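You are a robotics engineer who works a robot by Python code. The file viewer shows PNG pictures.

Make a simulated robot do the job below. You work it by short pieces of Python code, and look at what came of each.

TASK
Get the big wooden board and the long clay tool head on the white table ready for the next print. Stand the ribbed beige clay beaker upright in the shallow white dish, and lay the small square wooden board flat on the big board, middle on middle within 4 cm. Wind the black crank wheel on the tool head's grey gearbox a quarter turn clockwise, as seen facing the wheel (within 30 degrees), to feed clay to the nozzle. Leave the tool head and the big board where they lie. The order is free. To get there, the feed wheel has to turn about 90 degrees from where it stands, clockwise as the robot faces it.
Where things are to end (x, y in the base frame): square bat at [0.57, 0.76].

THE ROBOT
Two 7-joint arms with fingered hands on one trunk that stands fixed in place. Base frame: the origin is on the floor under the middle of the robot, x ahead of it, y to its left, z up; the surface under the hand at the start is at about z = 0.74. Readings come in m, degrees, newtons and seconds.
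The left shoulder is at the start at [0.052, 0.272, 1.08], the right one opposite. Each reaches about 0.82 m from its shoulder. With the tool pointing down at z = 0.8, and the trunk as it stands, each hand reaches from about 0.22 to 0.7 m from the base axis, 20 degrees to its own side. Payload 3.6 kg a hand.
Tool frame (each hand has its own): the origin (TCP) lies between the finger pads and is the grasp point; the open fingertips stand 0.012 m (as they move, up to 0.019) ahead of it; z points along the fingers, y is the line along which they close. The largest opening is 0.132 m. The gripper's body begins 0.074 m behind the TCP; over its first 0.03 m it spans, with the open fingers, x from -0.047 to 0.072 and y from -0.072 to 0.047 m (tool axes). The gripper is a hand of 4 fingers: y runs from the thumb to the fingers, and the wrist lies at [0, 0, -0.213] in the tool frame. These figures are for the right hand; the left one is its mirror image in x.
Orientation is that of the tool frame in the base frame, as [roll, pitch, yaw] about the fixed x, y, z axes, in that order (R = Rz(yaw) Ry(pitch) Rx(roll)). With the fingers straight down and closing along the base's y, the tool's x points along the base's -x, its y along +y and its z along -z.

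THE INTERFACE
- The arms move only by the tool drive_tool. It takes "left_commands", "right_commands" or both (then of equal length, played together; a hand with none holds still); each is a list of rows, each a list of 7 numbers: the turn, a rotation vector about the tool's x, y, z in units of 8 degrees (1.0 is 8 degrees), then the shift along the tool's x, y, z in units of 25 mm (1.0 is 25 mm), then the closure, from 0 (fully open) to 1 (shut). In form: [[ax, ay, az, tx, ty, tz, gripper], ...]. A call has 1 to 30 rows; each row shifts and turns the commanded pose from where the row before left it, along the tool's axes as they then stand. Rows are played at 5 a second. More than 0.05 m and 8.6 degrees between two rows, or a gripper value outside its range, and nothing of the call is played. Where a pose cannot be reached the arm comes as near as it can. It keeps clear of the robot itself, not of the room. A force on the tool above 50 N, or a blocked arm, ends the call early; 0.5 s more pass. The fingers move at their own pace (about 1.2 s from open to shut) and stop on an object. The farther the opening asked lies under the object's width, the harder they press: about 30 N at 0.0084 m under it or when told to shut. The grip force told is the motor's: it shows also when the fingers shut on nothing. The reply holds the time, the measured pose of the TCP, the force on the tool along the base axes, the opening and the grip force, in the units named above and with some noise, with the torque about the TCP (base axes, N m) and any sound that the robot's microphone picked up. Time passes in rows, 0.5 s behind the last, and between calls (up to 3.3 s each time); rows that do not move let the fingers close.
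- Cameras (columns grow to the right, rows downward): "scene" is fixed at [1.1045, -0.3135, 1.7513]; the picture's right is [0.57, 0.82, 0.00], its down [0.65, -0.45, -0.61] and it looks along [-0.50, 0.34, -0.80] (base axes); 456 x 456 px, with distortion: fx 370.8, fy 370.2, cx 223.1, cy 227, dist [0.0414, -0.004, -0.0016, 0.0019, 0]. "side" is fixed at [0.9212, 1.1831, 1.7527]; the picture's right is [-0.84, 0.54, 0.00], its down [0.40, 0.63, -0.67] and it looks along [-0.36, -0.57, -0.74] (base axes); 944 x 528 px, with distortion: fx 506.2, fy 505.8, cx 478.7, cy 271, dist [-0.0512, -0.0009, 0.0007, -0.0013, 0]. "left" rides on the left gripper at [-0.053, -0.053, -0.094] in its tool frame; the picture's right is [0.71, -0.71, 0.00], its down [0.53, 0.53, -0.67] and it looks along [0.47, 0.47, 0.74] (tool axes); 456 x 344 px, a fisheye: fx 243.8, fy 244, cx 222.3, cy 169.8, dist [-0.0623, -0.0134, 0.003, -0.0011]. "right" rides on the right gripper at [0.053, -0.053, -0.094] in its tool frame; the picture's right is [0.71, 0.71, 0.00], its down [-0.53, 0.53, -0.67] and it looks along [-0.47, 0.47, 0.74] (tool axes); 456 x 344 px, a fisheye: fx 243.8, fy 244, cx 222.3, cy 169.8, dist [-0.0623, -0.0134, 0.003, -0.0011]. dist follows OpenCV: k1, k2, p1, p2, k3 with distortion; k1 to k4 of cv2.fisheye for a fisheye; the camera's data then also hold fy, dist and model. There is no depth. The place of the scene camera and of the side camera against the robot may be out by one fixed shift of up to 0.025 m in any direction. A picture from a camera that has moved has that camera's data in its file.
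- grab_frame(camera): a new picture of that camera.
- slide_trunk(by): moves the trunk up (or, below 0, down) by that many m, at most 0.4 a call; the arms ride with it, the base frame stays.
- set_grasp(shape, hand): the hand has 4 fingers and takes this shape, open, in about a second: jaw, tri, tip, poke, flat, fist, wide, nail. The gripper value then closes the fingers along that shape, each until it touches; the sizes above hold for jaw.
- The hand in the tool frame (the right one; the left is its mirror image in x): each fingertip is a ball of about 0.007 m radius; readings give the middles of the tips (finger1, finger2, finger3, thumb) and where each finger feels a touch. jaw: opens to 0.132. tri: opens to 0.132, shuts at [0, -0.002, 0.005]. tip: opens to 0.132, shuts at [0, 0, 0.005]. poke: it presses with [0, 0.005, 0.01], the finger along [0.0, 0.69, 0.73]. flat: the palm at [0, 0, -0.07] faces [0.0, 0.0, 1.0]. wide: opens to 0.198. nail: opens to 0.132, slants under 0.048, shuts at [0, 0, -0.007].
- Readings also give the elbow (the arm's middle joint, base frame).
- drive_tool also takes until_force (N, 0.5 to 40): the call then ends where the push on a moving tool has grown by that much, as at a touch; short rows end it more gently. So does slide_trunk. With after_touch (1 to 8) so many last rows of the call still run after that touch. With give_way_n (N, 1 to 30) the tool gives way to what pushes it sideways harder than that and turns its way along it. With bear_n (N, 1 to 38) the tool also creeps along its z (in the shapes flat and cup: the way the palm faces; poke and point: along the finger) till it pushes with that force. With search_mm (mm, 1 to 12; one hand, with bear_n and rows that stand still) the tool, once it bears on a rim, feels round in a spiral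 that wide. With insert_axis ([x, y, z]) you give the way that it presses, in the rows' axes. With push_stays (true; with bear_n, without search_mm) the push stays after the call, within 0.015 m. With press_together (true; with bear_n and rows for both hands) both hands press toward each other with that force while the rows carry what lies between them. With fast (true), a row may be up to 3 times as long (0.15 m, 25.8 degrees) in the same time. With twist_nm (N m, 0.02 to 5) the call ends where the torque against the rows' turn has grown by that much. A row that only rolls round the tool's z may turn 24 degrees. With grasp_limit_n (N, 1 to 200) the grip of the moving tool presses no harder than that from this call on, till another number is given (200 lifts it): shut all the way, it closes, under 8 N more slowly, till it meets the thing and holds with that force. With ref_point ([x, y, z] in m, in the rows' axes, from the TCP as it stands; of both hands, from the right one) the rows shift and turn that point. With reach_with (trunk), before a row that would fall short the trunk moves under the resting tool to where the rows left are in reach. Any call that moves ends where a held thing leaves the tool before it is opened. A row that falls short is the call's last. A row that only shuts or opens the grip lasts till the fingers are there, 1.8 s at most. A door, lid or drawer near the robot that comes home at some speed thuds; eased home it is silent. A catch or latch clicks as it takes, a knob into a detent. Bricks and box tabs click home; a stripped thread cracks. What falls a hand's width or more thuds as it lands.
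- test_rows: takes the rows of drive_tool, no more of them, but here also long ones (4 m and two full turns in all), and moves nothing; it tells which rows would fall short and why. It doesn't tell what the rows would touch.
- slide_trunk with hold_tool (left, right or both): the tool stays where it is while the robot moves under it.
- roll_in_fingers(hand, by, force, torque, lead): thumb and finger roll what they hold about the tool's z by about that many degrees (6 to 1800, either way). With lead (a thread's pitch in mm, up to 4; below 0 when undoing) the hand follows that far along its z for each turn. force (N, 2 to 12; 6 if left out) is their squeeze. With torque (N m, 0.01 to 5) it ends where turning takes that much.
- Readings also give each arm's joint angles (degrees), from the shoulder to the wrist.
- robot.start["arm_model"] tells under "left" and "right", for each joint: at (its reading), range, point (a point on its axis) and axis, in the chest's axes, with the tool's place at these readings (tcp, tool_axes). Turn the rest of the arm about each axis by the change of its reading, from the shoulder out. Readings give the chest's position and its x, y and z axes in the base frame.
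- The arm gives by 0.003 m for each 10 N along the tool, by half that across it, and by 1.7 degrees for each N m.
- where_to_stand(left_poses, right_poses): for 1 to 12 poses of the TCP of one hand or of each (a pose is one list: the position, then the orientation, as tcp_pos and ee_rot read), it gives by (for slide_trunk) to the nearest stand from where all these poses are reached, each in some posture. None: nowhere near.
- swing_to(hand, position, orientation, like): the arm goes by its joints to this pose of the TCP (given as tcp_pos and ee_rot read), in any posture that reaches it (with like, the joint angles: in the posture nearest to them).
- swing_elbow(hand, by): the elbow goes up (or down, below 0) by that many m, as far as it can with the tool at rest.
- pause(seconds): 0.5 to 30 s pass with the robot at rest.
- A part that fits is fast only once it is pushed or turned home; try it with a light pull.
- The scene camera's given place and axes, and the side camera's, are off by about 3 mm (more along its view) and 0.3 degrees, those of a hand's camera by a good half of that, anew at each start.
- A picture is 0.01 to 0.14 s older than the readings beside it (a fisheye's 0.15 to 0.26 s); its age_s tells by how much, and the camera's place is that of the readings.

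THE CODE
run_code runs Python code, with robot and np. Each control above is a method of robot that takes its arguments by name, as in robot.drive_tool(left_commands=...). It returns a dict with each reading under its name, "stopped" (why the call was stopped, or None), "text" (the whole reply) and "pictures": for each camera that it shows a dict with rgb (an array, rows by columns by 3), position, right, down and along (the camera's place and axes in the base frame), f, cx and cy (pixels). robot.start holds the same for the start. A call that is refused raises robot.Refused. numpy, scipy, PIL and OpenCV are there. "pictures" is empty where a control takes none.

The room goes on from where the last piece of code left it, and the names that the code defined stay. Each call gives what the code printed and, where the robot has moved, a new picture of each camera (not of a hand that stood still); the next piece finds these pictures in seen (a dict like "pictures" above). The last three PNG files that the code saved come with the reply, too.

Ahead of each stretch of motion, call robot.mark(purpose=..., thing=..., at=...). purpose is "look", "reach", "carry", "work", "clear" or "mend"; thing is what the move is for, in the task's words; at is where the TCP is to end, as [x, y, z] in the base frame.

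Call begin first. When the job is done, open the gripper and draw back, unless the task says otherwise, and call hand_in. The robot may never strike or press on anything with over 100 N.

Request:
begin()

```text
The code runs in /workdir/runs/start0.
time_s: 0.0
left_tcp_pos: [0.3663, 0.42, 1.1567]
left_ee_rot: [180.0, -0.1, -180.0]
left_force: [-0.4, -0.1, 0.6]
left_moment: [0.02, -0.02, -0.01]
left_opening: 0.132
left_grip_force: 0.0
left_shape: jaw
left_fingertips: [[-0.0731, 0.0001, 0.0052], [0.0, 0.0721, 0.0051], [0.0729, -0.0005, 0.0051], [0.0003, -0.0737, 0.0048]]
left_joint angles: [139.1, 93.0, -99.1, 94.2, -57.8, 115.2, -58.1]
left_elbow: [0.1362, 0.5312, 1.2356]
right_tcp_pos: [0.4464, -0.0122, 1.1111]
right_ee_rot: [179.9, 0.0, -180.0]
right_force: [-0.3, -0.3, -0.5]
right_moment: [-0.01, -0.01, -0.02]
right_opening: 0.1318
right_grip_force: 0.1
right_shape: jaw
right_fingertips: [[0.0722, 0.0001, 0.0044], [0.0004, 0.0713, 0.0049], [-0.0714, -0.0007, 0.0054], [-0.0002, -0.0731, 0.0045]]
right_joint angles: [149.1, 26.4, -121.6, 67.4, -22.8, 84.9, 137.7]
right_elbow: [0.2392, -0.2202, 1.3238]
trunk travel left (down, up): [-0.325, 0.351]
chest position: [0.0178, -0.0003, 1.0479]
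chest axes: [[0.9969, -0.0001, -0.0787], [0.0001, 1.0, -0.0001], [0.0787, 0.0001, 0.9969]]
at 0 s; pictures: scene, right, left, side
```

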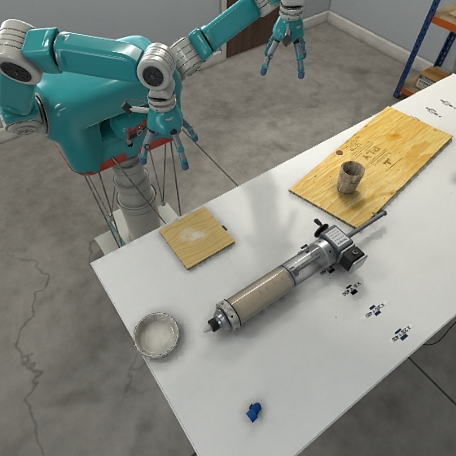

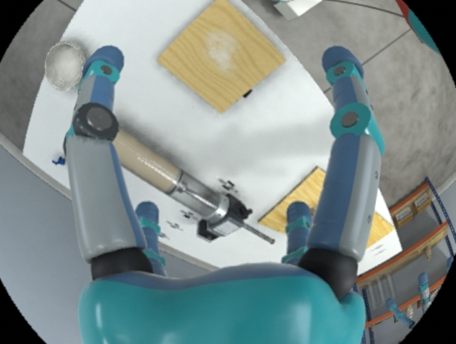

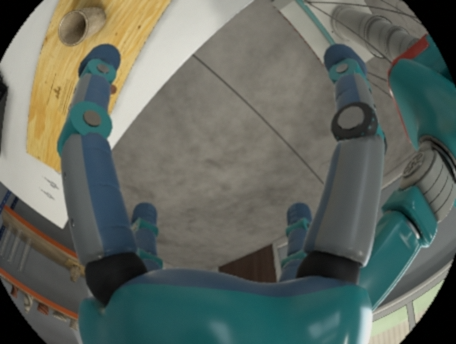

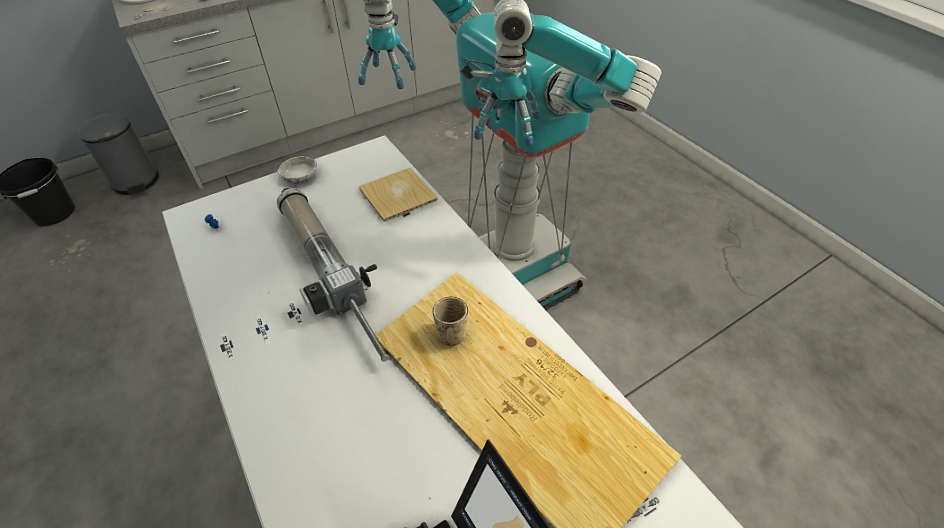

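```python
import numpy as np, cv2
from PIL import Image
from scipy.spatial.transform import Rotation as Rot
S=robot.start
print(S.keys())
for k,p in S['pictures'].items():
    print(k,{a:(b if a!='rgb' else b.shape) for a,b in p.items()})
print(S['arm_model'])
def crop(p,box,s,name,grid=None):
    x0,y0,x1,y1=box
    im=cv2.resize(p['rgb'][y0:y1,x0:x1],None,fx=s,fy=s,interpolation=cv2.INTER_CUBIC).copy()
    if grid:
        for x in range((x0//grid+1)*grid,x1,grid):
            X=int((x-x0+0.5)*s); cv2.line(im,(X,0),(X,8),(255,0,0),1); cv2.putText(im,str(x),(X-12,20),0,0.4,(255,0,0),1)
        for y in range((y0//grid+1)*grid,y1,grid):
            Y=int((y-y0+0.5)*s); cv2.line(im,(0,Y),(8,Y),(255,0,0),1); cv2.putText(im,str(y),(10,Y+4),0,0.4,(255,0,0),1)
    Image.fromarray(im).save(name); return im
P0=S['pictures']
crop(P0['scene'],(120,180,400,400),4,'a.png',20)
crop(P0['side'],(260,130,500,380),4,'b.png',20)
crop(P0['right'],(0,0,456,344),3,'c.png',20)
```

```text
dict_keys(['stopped', 'text', 'time_s', 'left_tcp_pos', 'left_ee_rot', 'left_force', 'left_moment', 'left_opening', 'left_grip_force', 'left_shape', 'left_fingertips', 'left_joint angles', 'left_elbow', 'right_tcp_pos', 'right_ee_rot', 'right_force', 'right_moment', 'right_opening', 'right_grip_force', 'right_shape', 'right_fingertips', 'right_joint angles', 'right_elbow', 'trunk travel left (down, up)', 'chest position', 'chest axes', 'pictures', 'arm_model'])
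scene {'position': array([ 1.1045, -0.3135,  1.7513]), 'right': array([0.5686, 0.8226, 0.    ]), 'down': array([ 0.6549, -0.4526, -0.6051]), 'along': array([-0.4978,  0.3441, -0.7961]), 'f': 370.8, 'cx': 223.1, 'cy': 227.0, 'fy': 370.2, 'dist': array([ 0.0414, -0.004 , -0.0016,  0.0019,  0.    ]), 'model': 'radial', 'age_s': 0.065, 'rgb': (456, 456, 3)}
right {'position': array([ 0.3942, -0.0672,  1.2055]), 'right': array([-7.058e-01,  7.085e-01,  3.000e-04]), 'down': array([0.5269, 0.5246, 0.6687]), 'along': array([ 0.4736,  0.4721, -0.7435]), 'f': 243.8, 'cx': 222.3, 'cy': 169.8, 'fy': 244.0, 'dist': array([-0.0623, -0.0134,  0.003 , -0.0011]), 'model': 'fisheye', 'age_s': 0.244, 'rgb': (344, 456, 3)}
left {'position': array([0.4208, 0.366 , 1.25  ]), 'right': array([-0.7067, -0.7075,  0.0015]), 'down': array([-0.526 ,  0.5268,  0.6677]), 'along': array([-0.4732,  0.4711, -0.7444]), 'f': 243.8, 'cx': 222.3, 'cy': 169.8, 'fy': 244.0, 'dist': array([-0.0623, -0.0134,  0.003 , -0.0011]), 'model': 'fisheye', 'age_s': 0.245, 'rgb': (344, 456, 3)}
side {'position': array([0.9212, 1.1831, 1.7527]), 'right': array([-0.8443,  0.5358,  0.    ]), 'down': array([ 0.3971,  0.6258, -0.6713]), 'along': array([-0.3597, -0.5668, -0.7412]), 'f': 506.2, 'cx': 478.7, 'cy': 271.0, 'fy': 505.8, 'dist': array([-0.0512, -0.0009,  0.0007, -0.0013,  0.    ]), 'model': 'radial', 'age_s': 0.058, 'rgb': (528, 944, 3)}
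{'left': {'at': [139.05, 92.99, -99.08, 94.22, -57.78, 115.23, -58.13], 'range': [[-66.0, 170.0], [-23.0, 147.0], [-147.0, 147.0], [2.0, 144.0], [-164.0, 164.0], [-115.0, 115.0], [-172.0, 172.0]], 'point': [[0.019, 0.2145, 0.0015], [0.0322, 0.2721, 0.0352], [0.0472, 0.3537, 0.0786], [0.104, 0.5319, 0.195], [0.1777, 0.5124, 0.2544], [0.3212, 0.4189, 0.3495], [0.3255, 0.4188, 0.2946]], 'axis': [[0.0002, -0.9553, -0.2956], [-0.7558, -0.1937, 0.6255], [-0.1603, -0.8714, -0.4636], [0.6462, 0.2624, -0.7167], [-0.7323, 0.4775, -0.4855], [0.5262, 0.8493, 0.0415], [-0.0788, 0.0001, 0.9969]], 'slides': [False, False, False, False, False, False, False], 'tcp': [0.3379, 0.4188, 0.1372], 'tool_axes': [[-0.9969, -0.0002, -0.0788], [-0.0002, 1.0, -0.0001], [0.0788, -0.0001, -0.9969]]}, 'right': {'at': [149.11, 26.45, -121.62, 67.44, -22.8, 84.91, 137.74], 'range': [[-66.0, 170.0], [-23.0, 147.0], [-147.0, 147.0], [2.0, 144.0], [-164.0, 164.0], [-115.0, 115.0], [-172.0, 172.0]], 'point': [[0.019, -0.2146, 0.0014], [0.0293, -0.2716, 0.0371], [0.0767, -0.2626, 0.1173], [0.2024, -0.2194, 0.2931], [0.2724, -0.1574, 0.3174], [0.4046, -0.013, 0.3108], [0.4089, -0.0129, 0.256]], 'axis': [[-0.0002, -0.9554, 0.2955], [0.8585, -0.1517, -0.4898], [0.5061, 0.0965, 0.8571], [-0.6877, 0.6449, 0.3335], [0.6748, 0.7372, -0.0339], [-0.7377, 0.6727, -0.0577], [0.0796, 0.0018, -0.9968]], 'slides': [False, False, False, False, False, False, False], 'tcp': [0.4215, -0.0126, 0.0986], 'tool_axes': [[-0.9968, 0.0003, -0.0796], [0.0001, 1.0, 0.0018], [0.0796, 0.0018, -0.9968]]}}
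at 0 s; pictures: a.png, b.png, c.png
```

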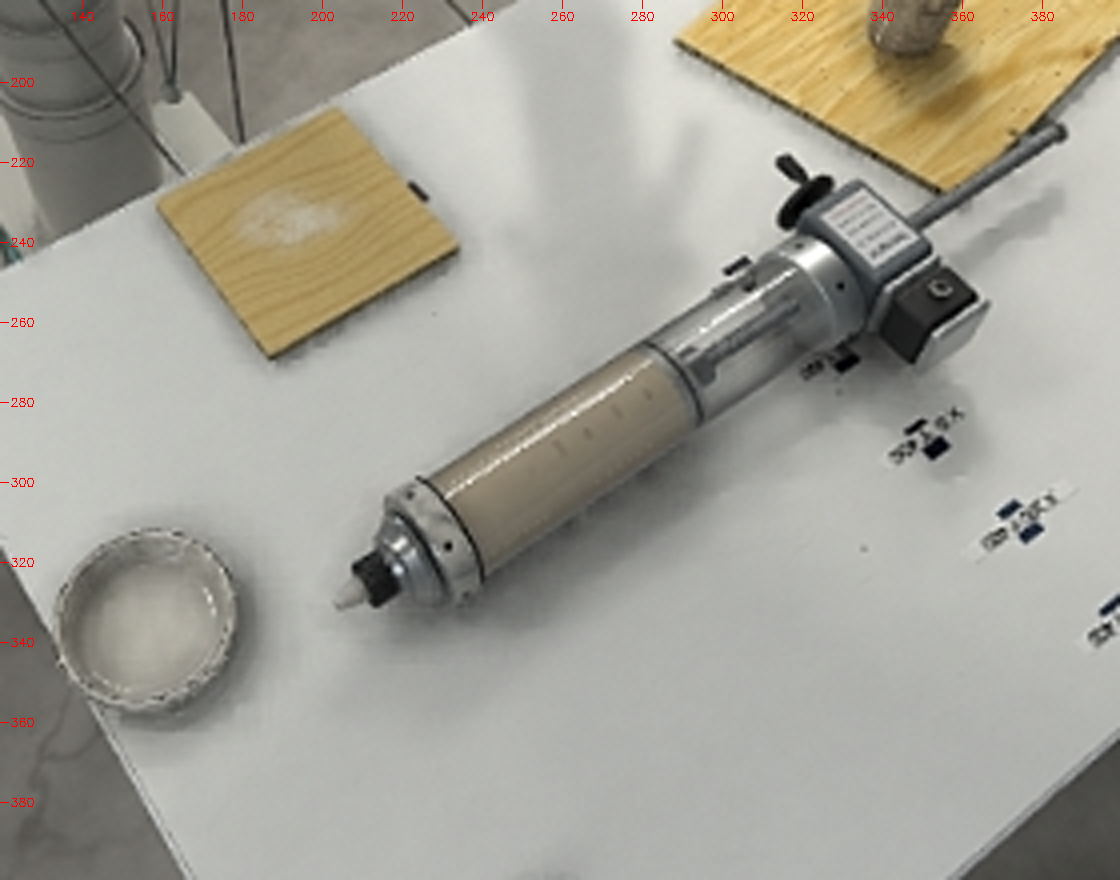

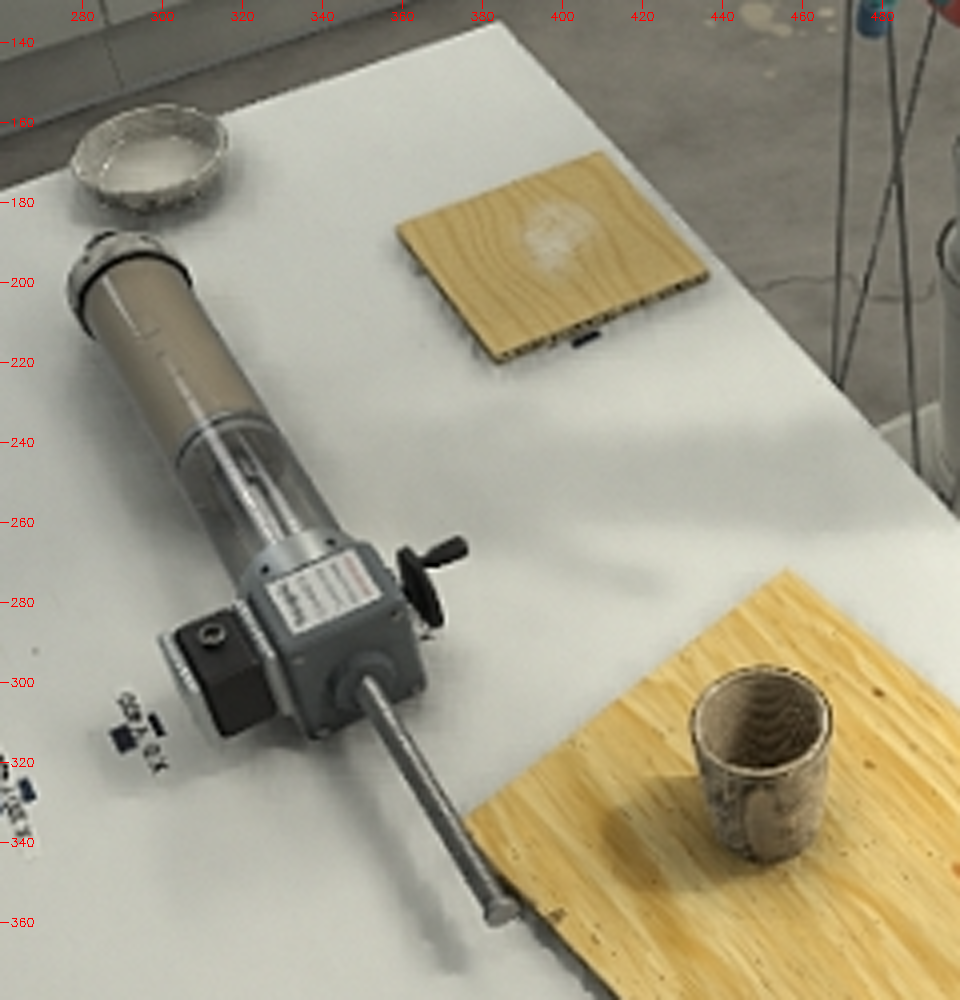

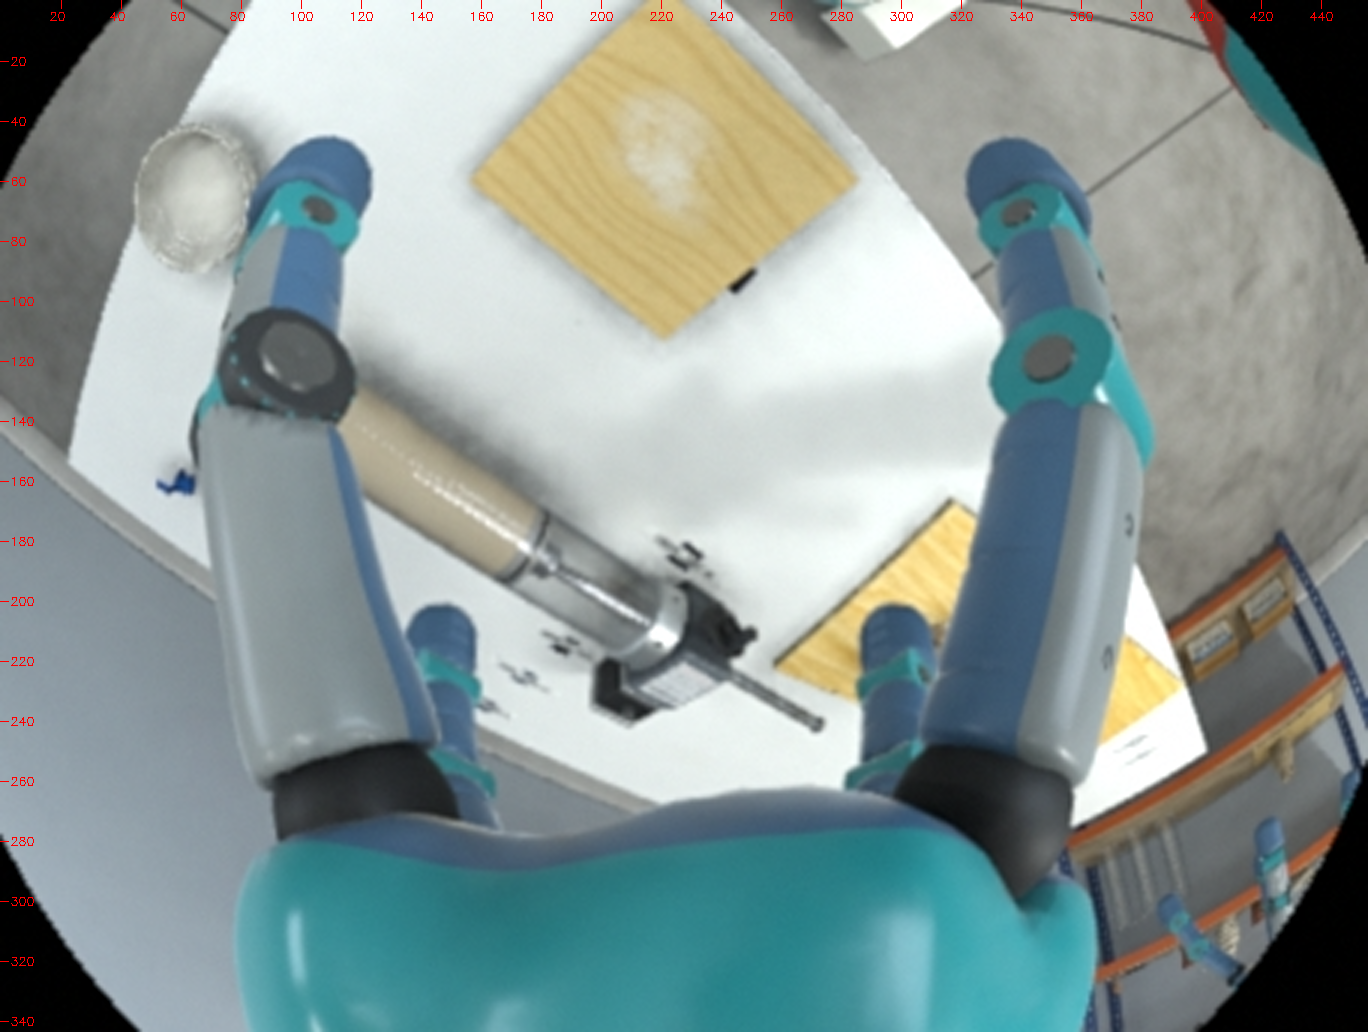

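```python
def Kmat(p): return np.array([[p['f'],0,p['cx']],[0,p['fy'],p['cy']],[0,0,1.]])
def Rc(p): return np.array([p['right'],p['down'],p['along']]).T
def ray(p,uv):
    a=np.array(uv,float).reshape(-1,1,2)
    if p['model']=='fisheye': n=cv2.fisheye.undistortPoints(a,Kmat(p),np.array(p['dist'],float))
    else: n=cv2.undistortPoints(a,Kmat(p),np.array(p['dist'],float))
    d=Rc(p)@np.array([n[0,0,0],n[0,0,1],1.]); return np.array(p['position'],float),d/np.linalg.norm(d)
def proj(p,X):
    X=np.atleast_2d(np.array(X,float)); c=(X-p['position'])@Rc(p)
    if p['model']=='fisheye':
        r=np.hypot(c[:,0],c[:,1]); th=np.arctan2(r,c[:,2]); k=p['dist']
        td=th*(1+k[0]*th**2+k[1]*th**4+k[2]*th**6+k[3]*th**8)
        return np.stack([p['f']*td*c[:,0]/np.maximum(r,1e-9)+p['cx'],p['fy']*td*c[:,1]/np.maximum(r,1e-9)+p['cy']],1)
    uv,_=cv2.projectPoints(c,np.zeros(3),np.zeros(3),Kmat(p),np.array(p['dist'],float)); return uv[:,0]
def onz(p,uv,z):
    o,d=ray(p,uv); return o+d*(z-o[2])/d[2]
def tri(*pairs):
    A=np.zeros((3,3));b=np.zeros(3);rs=[]
    for p,uv in pairs:
        o,d=ray(p,uv);M=np.eye(3)-np.outer(d,d);A+=M;b+=M@o;rs.append((o,M))
    X=np.linalg.solve(A,b); return X,[round(float(np.linalg.norm(M@(X-o))),4) for o,M in rs]
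np.set_printoptions(precision=4,suppress=True)
crop(P0['scene'],(280,95,456,245),6,'a.png',10)
crop(P0['side'],(360,260,700,528),3,'b.png',20)
crop(P0['left'],(0,0,228,240),5,'c.png',10)
```

```text
at 0 s; pictures: a.png, b.png, c.png
```

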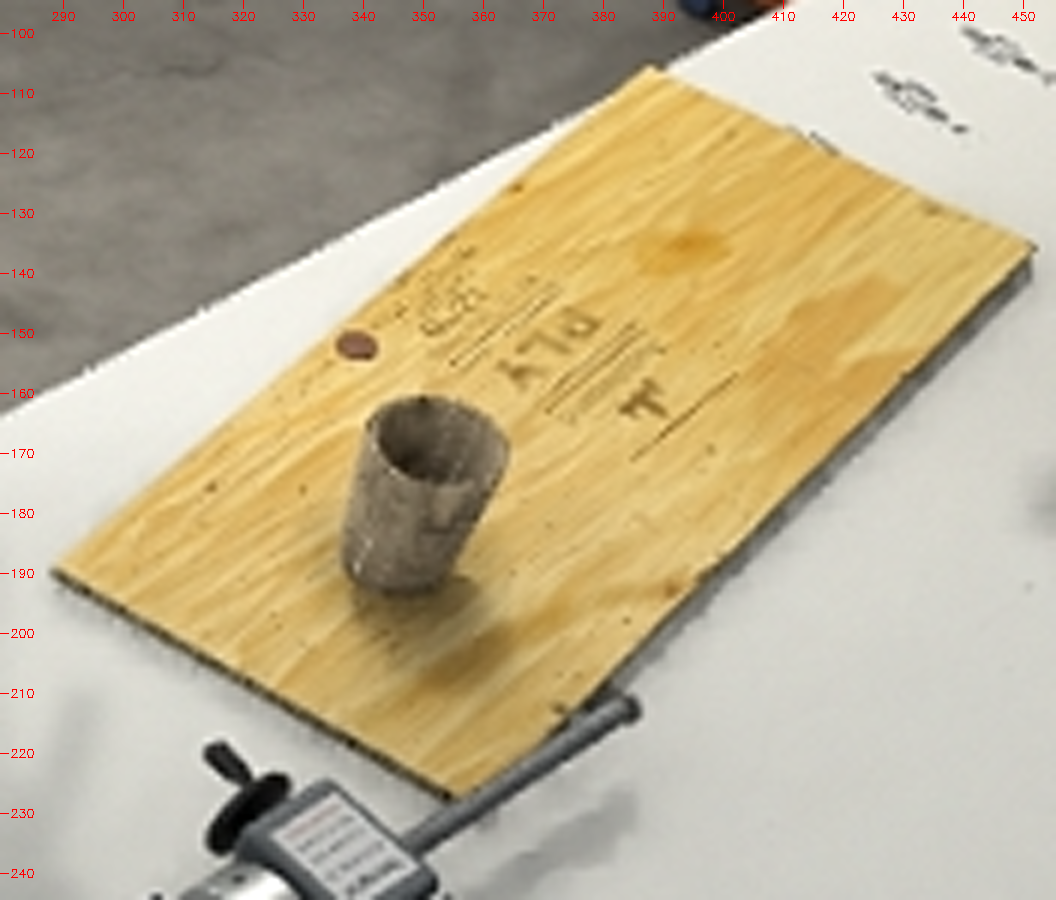

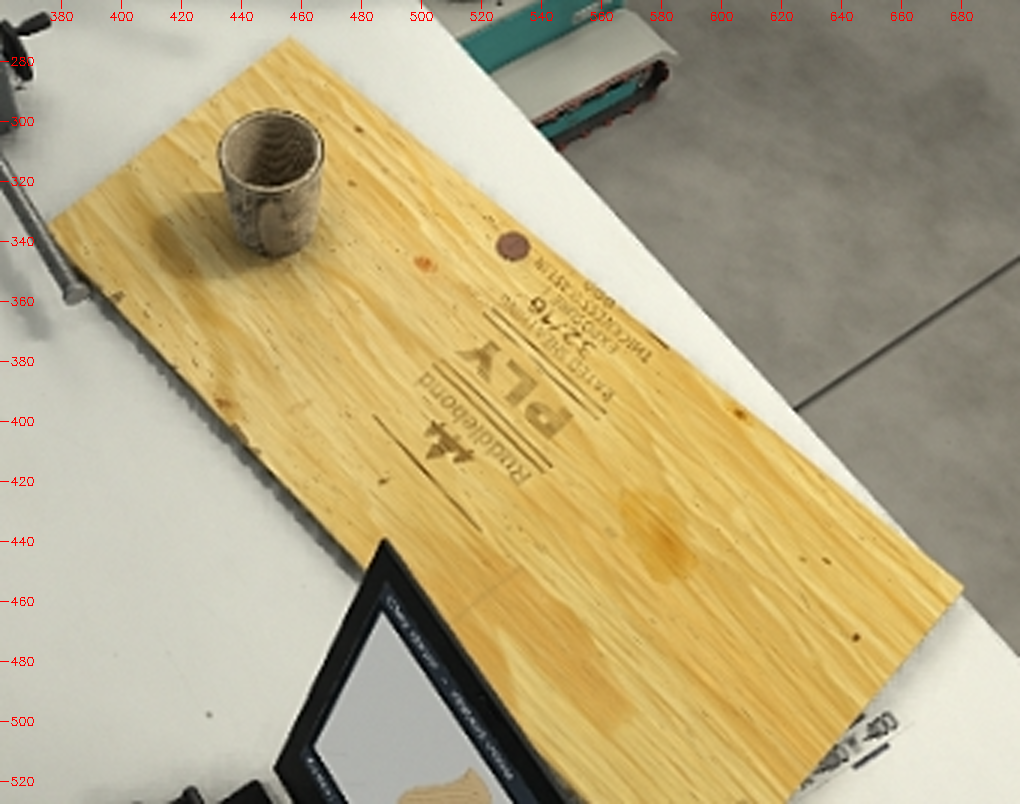

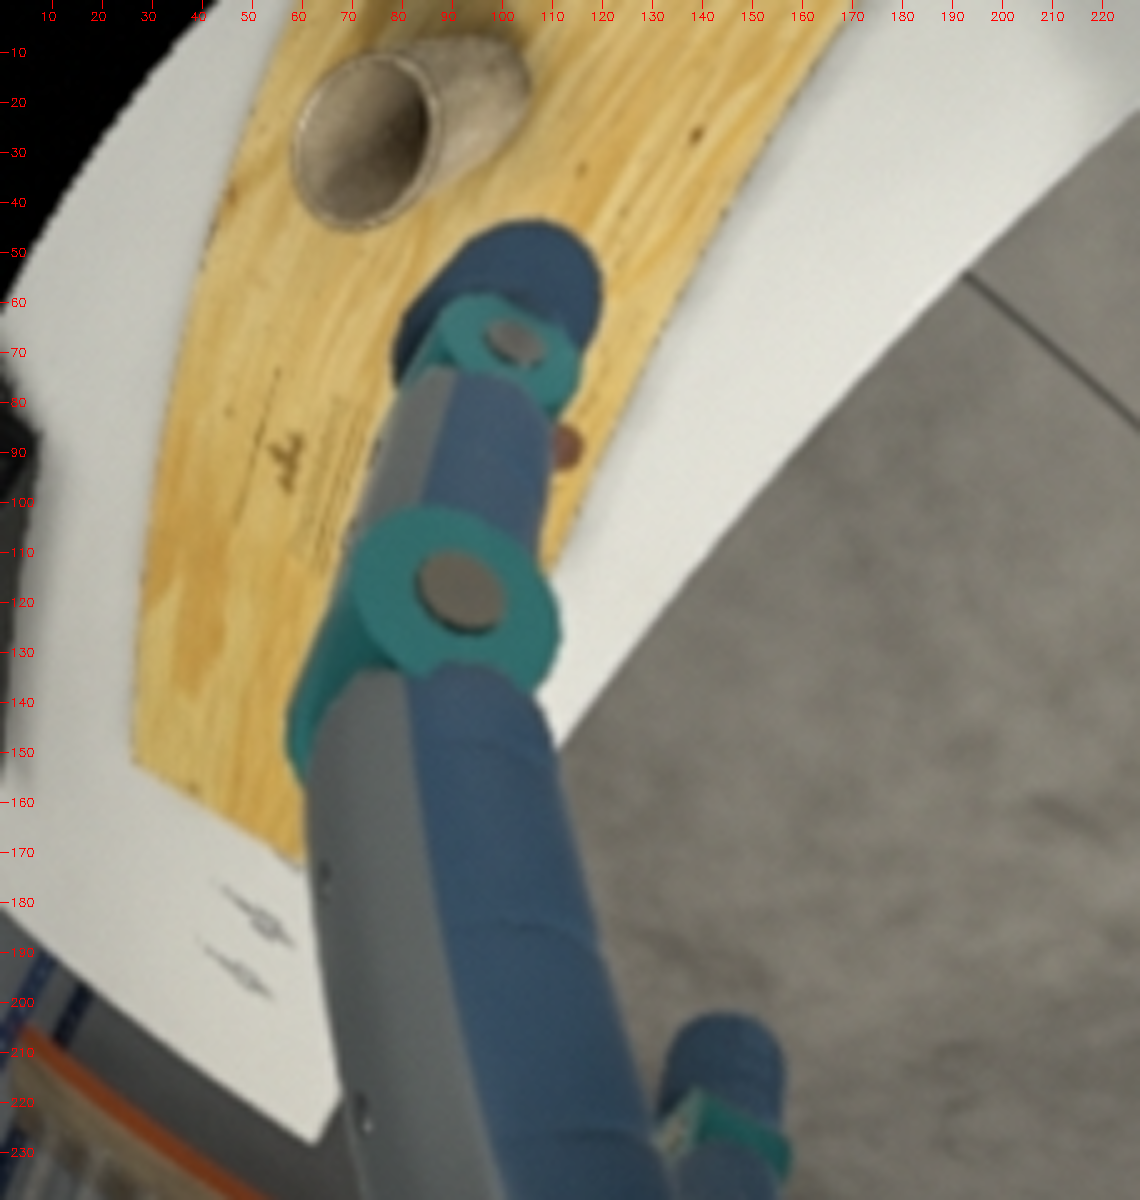

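```python
sc,sd,rr,ll=P0['scene'],P0['side'],P0['right'],P0['left']
def c2(x0,y0,s): return lambda X,Y:(x0+X/s-0.5,y0+Y/s-0.5)
a=c2(120,180,4);b=c2(260,130,4);c=c2(0,0,3);d=c2(280,95,6);e=c2(360,260,3);f=c2(0,0,5)
pts={
'bat_n+':{'scene':a(338,107),'side':b(709,272),'right':c(859,180)},
'bat_n-':{'scene':a(157,203),'side':b(603,151)},
'bat_f-':{'scene':a(271,356),'side':b(397,227),'right':c(471,180)},
'bat_f+':{'scene':a(459,246),'side':b(497,358),'right':c(665,341)},
'big_n-':{'scene':d(52,569),'side':e(290,36),'right':c(953,498)},
'big_f-':{'scene':d(455,797),'side':e(48,223),'right':c(775,662)},
'big_n+':{'scene':d(651,65),'side':e(964,586)},
'big_f+':{'scene':d(1038,247),'left':f(131,763)},
'dot':{'scene':d(357,346),'side':e(513,246),'left':f(560,448)},
'knot':{'scene':d(212,487),'side':e(359,129),'left':f(697,134)},
'knot2':{'scene':d(672,589),'side':e(224,404),'left':f(232,197)},
'rim':{'scene':d(437,441),'side':b(762,721),'left':f(364,141)},
'rodend':{'scene':d(628,708),'side':b(501,910),'right':c(818,724)},
'handle':{'scene':d(215,752),'side':b(461,546)},
'wheel':{'scene':d(250,812),'side':b(421,586)},
'dish':{'scene':a(147,621),'side':b(150,150),'right':c(195,198)},
}
for k,v in pts.items():
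    X,r=tri(*[(P0[n],uv) for n,uv in v.items() if n in('scene','side')]) if ('scene' in v and 'side' in v) else (None,None)
    X2,r2=tri(*[(P0[n],uv) for n,uv in v.items()])
    print(k,X,r,X2,r2)
from scipy.optimize import least_squares
def shifted(p,s):
    q=dict(p);q['position']=p['position']+s;return q
def res(s):
    out=[]
    for k,v in pts.items():
        if k in('wheel','dish','handle'):continue
        pr=[(shifted(P0[n],s) if n in('scene','side') else P0[n],uv) for n,uv in v.items()]
        X,_=tri(*pr)
        for p,uv in pr: out+=list(proj(p,X)[0]-uv)
    return np.array(out)
o=least_squares(res,np.zeros(3));print(o.x,np.std(o.fun),np.std(res(np.zeros(3))))
```

```text
bat_n+ [0.3849 0.1069 0.77  ] [0.0051, 0.0051] [0.388  0.1039 0.7697] [0.0079, 0.0044, 0.0071]
bat_n- [ 0.3847 -0.0718  0.7696] [0.0031, 0.0031] [ 0.3847 -0.0718  0.7696] [0.0031, 0.0031]
bat_f- [ 0.5641 -0.0706  0.7697] [0.0037, 0.0037] [ 0.5636 -0.0713  0.769 ] [0.0036, 0.0039, 0.0009]
bat_f+ [0.5622 0.1083 0.7683] [0.0043, 0.0043] [0.5632 0.1049 0.7673] [0.0063, 0.004, 0.0051]
big_n- [0.4894 0.3987 0.7696] [0.005, 0.005] [0.4905 0.3922 0.762 ] [0.0127, 0.0024, 0.0126]
big_f- [0.7489 0.4677 0.7701] [0.0081, 0.0081] [0.75   0.4601 0.761 ] [0.0157, 0.0058, 0.013]
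big_n+ [0.364  1.0652 0.7753] [0.0068, 0.0068] [0.364  1.0652 0.7753] [0.0068, 0.0068]
big_f+ None None [0.646  1.083  0.7851] [0.0099, 0.0099]
dot [0.4562 0.6833 0.774 ] [0.0063, 0.0063] [0.4606 0.6789 0.7739] [0.0099, 0.0059, 0.0094]
knot [0.4954 0.521  0.7729] [0.0053, 0.0053] [0.4989 0.5183 0.7747] [0.0072, 0.0054, 0.0059]
knot2 [0.7115 0.6824 0.7732] [0.0059, 0.0059] [0.7121 0.6781 0.7704] [0.0083, 0.0058, 0.0066]
rim [0.6008 0.5675 0.8677] [0.0059, 0.0059] [0.6017 0.5636 0.8665] [0.0077, 0.0059, 0.0055]
rodend [0.7677 0.5619 0.805 ] [0.004, 0.004] [0.7682 0.5554 0.794 ] [0.0137, 0.0017, 0.013]
handle [0.6804 0.3323 0.8402] [0.0046, 0.0046] [0.6804 0.3323 0.8402] [0.0046, 0.0046]
wheel [0.7109 0.3329 0.8217] [0.0043, 0.0043] [0.7109 0.3329 0.8217] [0.0043, 0.0043]
dish [ 0.6994 -0.249   0.7856] [0.0022, 0.0022] [ 0.6966 -0.2467  0.7801] [0.0027, 0.0069, 0.0076]
[ 0.0105  0.0006 -0.0249] 1.089679134896655 1.773845504607396
at 0 s; pictures: none, as the robot has not moved
```

```python
def Rof(rpy): return Rot.from_euler('xyz',rpy,degrees=True).as_matrix()
def tipsW(S,h): return np.array(S[h+'_tcp_pos'])+np.array(S[h+'_fingertips'])@Rof(S[h+'_ee_rot']).T
T={h:tipsW(S,h) for h in('left','right')}
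def cropmark(p,box,s,name,pts3,grid=10):
    im=crop(p,box,s,name,grid)
    for i,(u,v) in enumerate(proj(p,pts3)):
        X=int((u-box[0]+.5)*s);Y=int((v-box[1]+.5)*s);cv2.circle(im,(X,Y),3,(255,0,0),-1);cv2.putText(im,str(i),(X+5,Y),0,0.5,(255,255,0),1)
    Image.fromarray(im).save(name)
allT=np.vstack([T['left'],T['right']]);print(allT)
s0=np.array([0.01,0,-0.022])
cropmark(shifted(sc,s0),(125,30,315,190),6,'a.png',allT)
cropmark(shifted(sd,s0),(345,30,555,160),6,'b.png',allT)
```

```text
[[ 0.4394  0.4201  1.1514]
 [ 0.3663  0.4921  1.1516]
 [ 0.2934  0.4195  1.1517]
 [ 0.366   0.3463  1.1519]
 [ 0.3742 -0.0121  1.1067]
 [ 0.446   0.0591  1.1063]
 [ 0.5178 -0.0129  1.1057]
 [ 0.4466 -0.0853  1.1065]]
at 0 s; pictures: a.png, b.png
```

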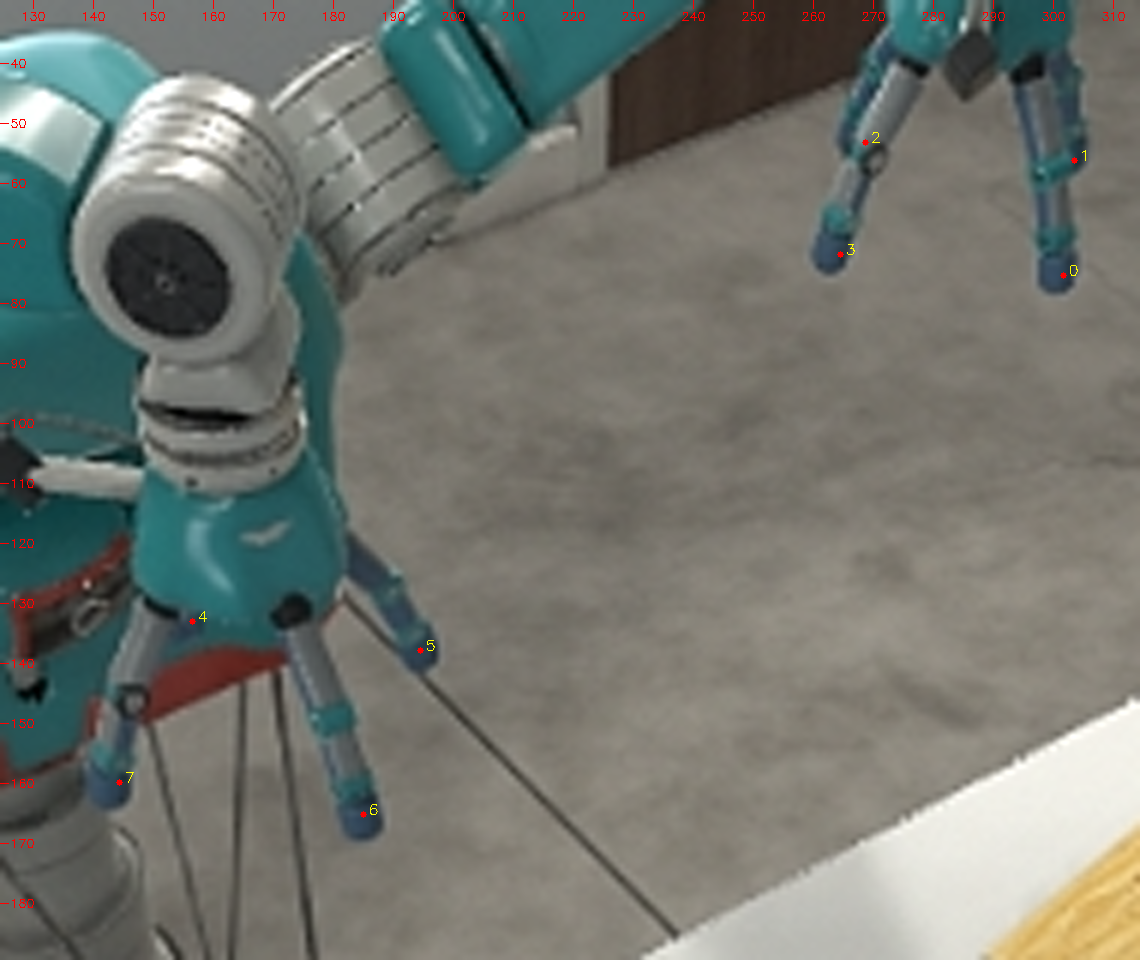

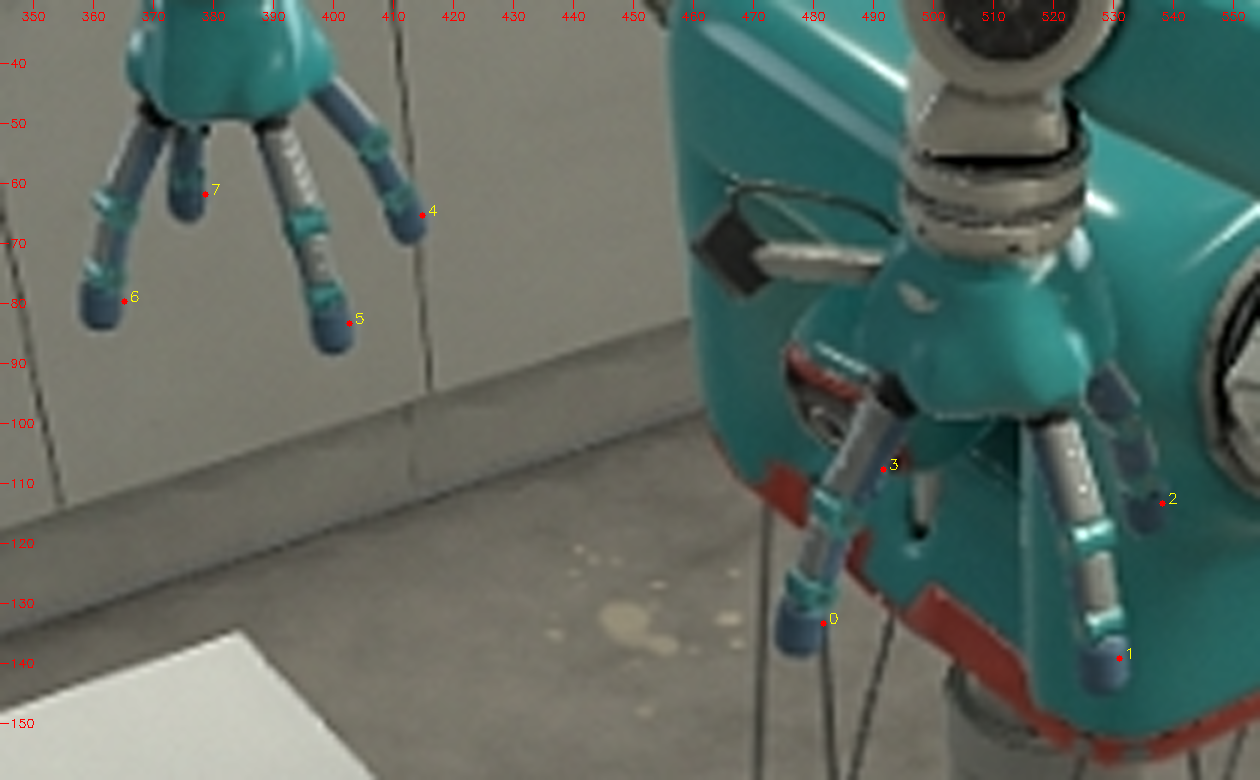

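```python
g=c2(125,30,6);h_=c2(345,30,6)
known=[('scene',0,g(1056,275)),('scene',3,g(829,256)),('scene',5,g(421,653)),('scene',6,g(362,820)),('scene',7,g(109,789)),
('side',0,h_(798,637)),('side',1,h_(1104,672)),('side',2,h_(1146,515)),('side',4,h_(408,227)),('side',5,h_(332,335)),('side',6,h_(101,312)),('side',7,h_(187,205))]
def adj(p,dp,dr):
    q=dict(p);q['position']=p['position']+dp;R=Rot.from_rotvec(dr).as_matrix()
    for k in('right','down','along'):q[k]=R@p[k]
    return q
names=['scene','side','right','left']
use=[k for k in pts if k not in('wheel','dish','handle')]
def cams(x):
    C={}
    for i,n in enumerate(names):
        C[n]=adj(P0[n],x[3+6*i:6+6*i]+(x[:3] if i<2 else 0),x[6+6*i:9+6*i])
    return C
def res(x):
    C=cams(x);out=list(x[:3]/0.02)
    for i in range(4):
        k=1 if i<2 else .6
        out+=list(x[3+6*i:6+6*i]/(0.003*k))+list(x[6+6*i:9+6*i]/(np.radians(.3)*k))
    for n,i,uv in known: out+=list((proj(C[n],allT[i])[0]-uv)/0.6)
    for k in use:
        pr=[(C[n],uv) for n,uv in pts[k].items()]
        X,_=tri(*pr)
        for p,uv in pr: out+=list((proj(p,X)[0]-uv)/0.6)
    return np.array(out)
o=least_squares(res,np.zeros(27),x_scale=0.003);XC=o.x;print(XC[:3]);print(XC[3:].reshape(4,6),np.std(o.fun))
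C=cams(XC)
W={}
for k,v in pts.items():
    W[k],r=tri(*[(C[n],uv) for n,uv in v.items()]);print(k,W[k],r)
```

```text
[ 0.0029 -0.0012 -0.0205]
[[ 0.0013  0.0008 -0.0005 -0.002  -0.0017 -0.0081]
 [-0.0012 -0.0008 -0.     -0.0012 -0.0021 -0.0024]
 [-0.0013  0.0009  0.0014  0.0045  0.0005  0.0023]
 [-0.0012  0.0002 -0.0002  0.0001  0.002   0.0006]] 0.5591250308707285
bat_n+ [0.3915 0.1095 0.7509] [0.0007, 0.0008, 0.0003]
bat_n- [ 0.3905 -0.0691  0.7506] [0.0008, 0.0008]
bat_f- [ 0.5692 -0.0692  0.7506] [0.0003, 0.0002, 0.0003]
bat_f+ [0.5693 0.1098 0.7504] [0.0012, 0.001, 0.0014]
big_n- [0.4965 0.3989 0.7482] [0.0017, 0.0005, 0.0016]
big_f- [0.757  0.4652 0.7494] [0.0035, 0.0022, 0.0021]
big_n+ [0.3767 1.0647 0.7562] [0.0002, 0.0002]
big_f+ [0.6551 1.1144 0.7521] [0.0, 0.0]
dot [0.4662 0.6838 0.7546] [0.0005, 0.0002, 0.0004]
knot [0.5043 0.5216 0.7535] [0.0002, 0.0006, 0.0005]
knot2 [0.7201 0.6813 0.7527] [0.0004, 0.0002, 0.0004]
rim [0.6091 0.5675 0.8476] [0.0003, 0.0002, 0.0002]
rodend [0.7751 0.5602 0.7833] [0.0021, 0.0016, 0.001]
handle [0.6872 0.332  0.8203] [0.0005, 0.0005]
wheel [0.7177 0.3323 0.8017] [0.0008, 0.0008]
dish [ 0.7025 -0.2465  0.765 ] [0.0022, 0.0032, 0.0042]
at 0 s; pictures: none, as the robot has not moved
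```

```python
def rpy(R): return Rot.from_matrix(R).as_euler('xyz',degrees=True).tolist()
Rd=np.diag([-1.,1,-1])
def Rz(a): return Rot.from_euler('z',a,degrees=True).as_matrix()
def Ry(a): return Rot.from_euler('y',a,degrees=True).as_matrix()
def Rx(a): return Rot.from_euler('x',a,degrees=True).as_matrix()
def tiltR(az,t,spin=0): # fingers lean by t from straight down toward azimuth az
    return Rz(az)@Ry(-t)@Rz(-az)@Rz(spin)@Rd
def wts(h,*poses):
    try:
        r=robot.where_to_stand(**{h+'_poses':[list(map(float,p))+rpy(R) for p,R in poses]})
        return r['text'] if isinstance(r,dict) else r
    except robot.Refused as ex: return 'REF '+str(ex)
print(wts('left',([.48,.02,.74],Rd)))
print(wts('left',([.57,.76,.75],Rd)))
print(wts('left',([.57,.76,.75],tiltR(45,15))))
print(wts('left',([.61,.567,.82],Rd)))
print(wts('left',([.70,-.2465,.82],Rd)))
print(wts('left',([.70,-.2465,.82],tiltR(-40,30))))
print(wts('left',([.70,-.2465,.82],tiltR(-40,60))))
print(wts('right',([.70,-.2465,.82],Rd)))
print(wts('right',([.61,.567,.82],tiltR(55,60))))
print(wts('left',([.69,.33,.80],tiltR(0,90))))
print(wts('left',([.69,.33,.80],tiltR(0,60))))
```

```text
by: 0.0
by: None
by: None
by: None
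by: None
by: None
by: None
by: None
by: None
code6:23: UserWarning: Gimbal lock detected. Setting third angle to zero since it is not possible to uniquely determine all angles.
  print(wts('left',([.69,.33,.80],tiltR(0,90))))
by: -0.1
by: -0.1
at 0 s; pictures: scene, side
```

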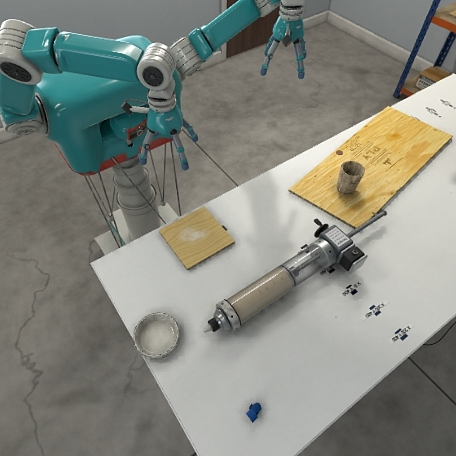

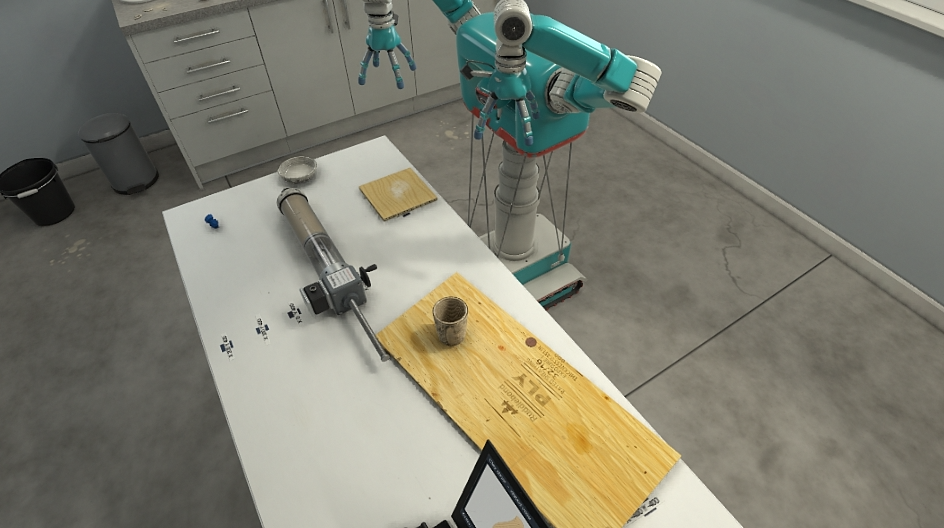

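```python
import warnings; warnings.filterwarnings('ignore')
AM=S['arm_model']
def fk(h,q,chest=None,full=False):
    m=AM[h];R=np.eye(3);t=np.zeros(3);ps=[]
    for i in range(7):
        ax=np.array(m['axis'][i]);ax=ax/np.linalg.norm(ax);p=np.array(m['point'][i])
        ps.append(R@p+t)
        Ri=Rot.from_rotvec(ax*np.radians(q[i]-m['at'][i])).as_matrix()
        t=t+R@(p-Ri@p);R=R@Ri
    P=R@np.array(m['tcp'])+t;RT=R@np.array(m['tool_axes']).T
    cp,cR=chest if chest is not None else CH
    if full: return cp+cR@P,cR@RT,[cp+cR@x for x in ps]
    return cp+cR@P,cR@RT
CH=(np.array(S['chest position']),np.array(S['chest axes']).T)
for h in('left','right'):
    P,R,ps=fk(h,AM[h]['at'],full=True);print(P,rpy(R));print(np.array(ps))
    print(np.linalg.norm(ps[3]-ps[1]),np.linalg.norm(ps[5]-ps[3]))
for az,name,hh,tgt in[(45,'bigboard','left',[.57,.76,.76]),(28,'beaker','left',[.61,.567,.81]),(0,'dish','right',[.70,-.2465,.80]),(-40,'dishL','left',[.70,-.2465,.80])]:
    print(name,[(t,wts(hh,(tgt,tiltR(az,t)))) for t in(0,10,20,30,40,50,60,75,89)])
for r in np.arange(.5,.72,.02):
    p=[.052+r*np.cos(.755),.272+r*np.sin(.755),.76];print(round(r,2),np.round(p,3),wts('left',(p,Rd)))
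```

```text
[0.3655 0.4185 1.158 ] [-179.9887835321122, 0.00571025493808108, -179.993827608054]
[[0.0369 0.2142 1.0479]
 [0.0527 0.2718 1.0804]
 [0.0711 0.3534 1.1225]
 [0.1369 0.5316 1.2341]
 [0.215  0.5121 1.2875]
 [0.3656 0.4186 1.371 ]
 [0.3655 0.4185 1.3159]]
0.31335025762560986 0.2895076303424453
[ 0.4458 -0.0129  1.113 ] [179.90319007798277, 0.05184795825067931, 179.97895511395217]
[[ 0.0368 -0.2149  1.0478]
 [ 0.0499 -0.2719  1.0826]
 [ 0.1035 -0.2629  1.1588]
 [ 0.2426 -0.2197  1.3242]
 [ 0.3143 -0.1577  1.3429]
 [ 0.4456 -0.0133  1.3259]
 [ 0.4456 -0.0132  1.2709]]
0.3134088711499475 0.2894821547750415
bigboard [(0, 'by: None'), (10, 'by: None'), (20, 'by: None'), (30, 'by: None'), (40, 'by: -0.2'), (50, 'by: -0.3'), (60, 'by: -0.3'), (75, 'by: -0.2'), (89, 'by: -0.2')]
beaker [(0, 'by: None'), (10, 'by: -0.2'), (20, 'by: -0.2'), (30, 'by: -0.2'), (40, 'by: -0.1'), (50, 'by: 0.0'), (60, 'by: 0.0'), (75, 'by: 0.0'), (89, 'by: -0.1')]
dish [(0, 'by: None'), (10, 'by: None'), (20, 'by: -0.2'), (30, 'by: -0.2'), (40, 'by: -0.2'), (50, 'by: -0.1'), (60, 'by: -0.1'), (75, 'by: -0.1'), (89, 'by: -0.1')]
dishL [(0, 'by: None'), (10, 'by: None'), (20, 'by: None'), (30, 'by: None'), (40, 'by: None'), (50, 'by: None'), (60, 'by: None'), (75, 'by: None'), (89, 'by: None')]
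0.5 [0.416 0.615 0.76 ] by: -0.1
0.52 [0.431 0.628 0.76 ] by: -0.2
0.54 [0.445 0.642 0.76 ] by: -0.2
0.56 [0.46  0.656 0.76 ] by: -0.2
0.58 [0.474 0.669 0.76 ] by: -0.2
0.6 [0.489 0.683 0.76 ] by: None
0.62 [0.504 0.697 0.76 ] by: None
0.64 [0.518 0.711 0.76 ] by: None
0.66 [0.533 0.724 0.76 ] by: None
0.68 [0.547 0.738 0.76 ] by: None
0.7 [0.562 0.752 0.76 ] by: None
at 0 s; pictures: scene, side
```

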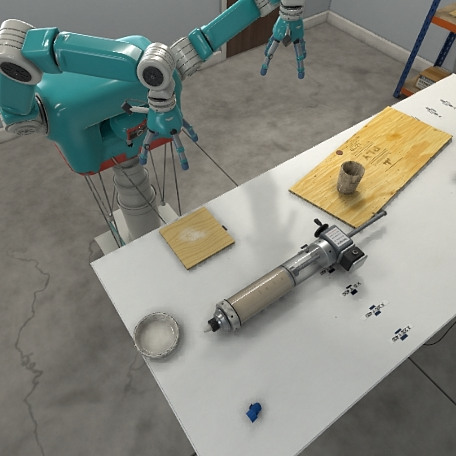

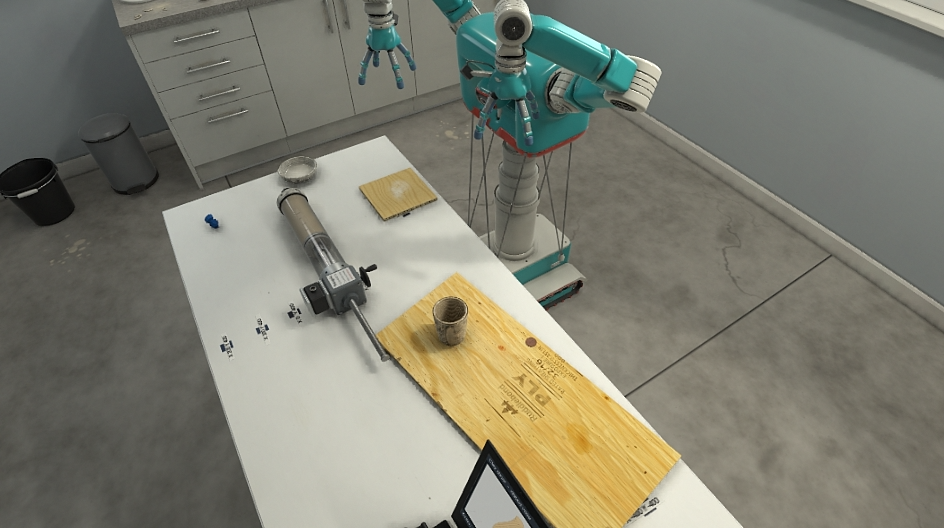

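```python
def circ(c,r,n=40,ax=(0,0,1)):
    ax=np.array(ax,float);ax/=np.linalg.norm(ax);u=np.cross(ax,[1,0,0] if abs(ax[0])<.8 else [0,0,1]);u/=np.linalg.norm(u);v=np.cross(ax,u)
    t=np.linspace(0,2*np.pi,n,endpoint=False);return np.array(c)+r*(np.outer(np.cos(t),u)+np.outer(np.sin(t),v))
def view(p,X,half,s,pts3=None,grid=10):
    u,v=proj(p,X)[0];H,Wd=p['rgb'].shape[:2]
    x0=int(np.clip(u-half,0,Wd-2*half));y0=int(np.clip(v-half,0,H-2*half));box=(x0,y0,x0+2*half,y0+2*half)
    im=crop(p,box,s,'tmp.jpg',grid)
    if pts3 is not None:
        for (u,v) in proj(p,pts3):
            cv2.circle(im,(int((u-x0+.5)*s),int((v-y0+.5)*s)),1,(255,0,0),-1)
    print('box',box,'s',s)
    return im
def save(name,*ims):
    H=max(i.shape[0] for i in ims)
    Image.fromarray(np.hstack([np.pad(i,((0,H-i.shape[0]),(0,0),(0,0))) for i in ims])).save(name)
B=np.array([.609,.5675,.8476])
m=np.vstack([circ(B,.0375),circ([B[0],B[1],.753],.030)])
save('a.png',view(C['scene'],B-[0,0,.04],25,10,m),view(C['side'],B-[0,0,.04],32,8,m),view(C['left'],B-[0,0,.04],32,8,m))
D=np.array([.7025,-.2465,.77])
m=np.vstack([circ(D,.064),circ([D[0],D[1],.745],.048)])
save('b.png',view(C['scene'],D,32,8,m),view(C['side'],D,25,10,m),view(C['right'],D,32,8,m))
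Wc=W['wheel']
save('c.png',view(C['scene'],Wc,22,12),view(C['side'],Wc,22,12),view(C['right'],Wc,22,12))
```

```text
box (324, 151, 374, 201) s 10
box (418, 288, 482, 352) s 8
box (50, 0, 114, 64) s 8
box (124, 301, 188, 365) s 8
box (271, 141, 321, 191) s 10
box (29, 34, 93, 98) s 8
box (298, 207, 342, 251) s 12
box (342, 254, 386, 298) s 12
box (219, 187, 263, 231) s 12
at 0 s; pictures: a.png, b.png, c.png
```

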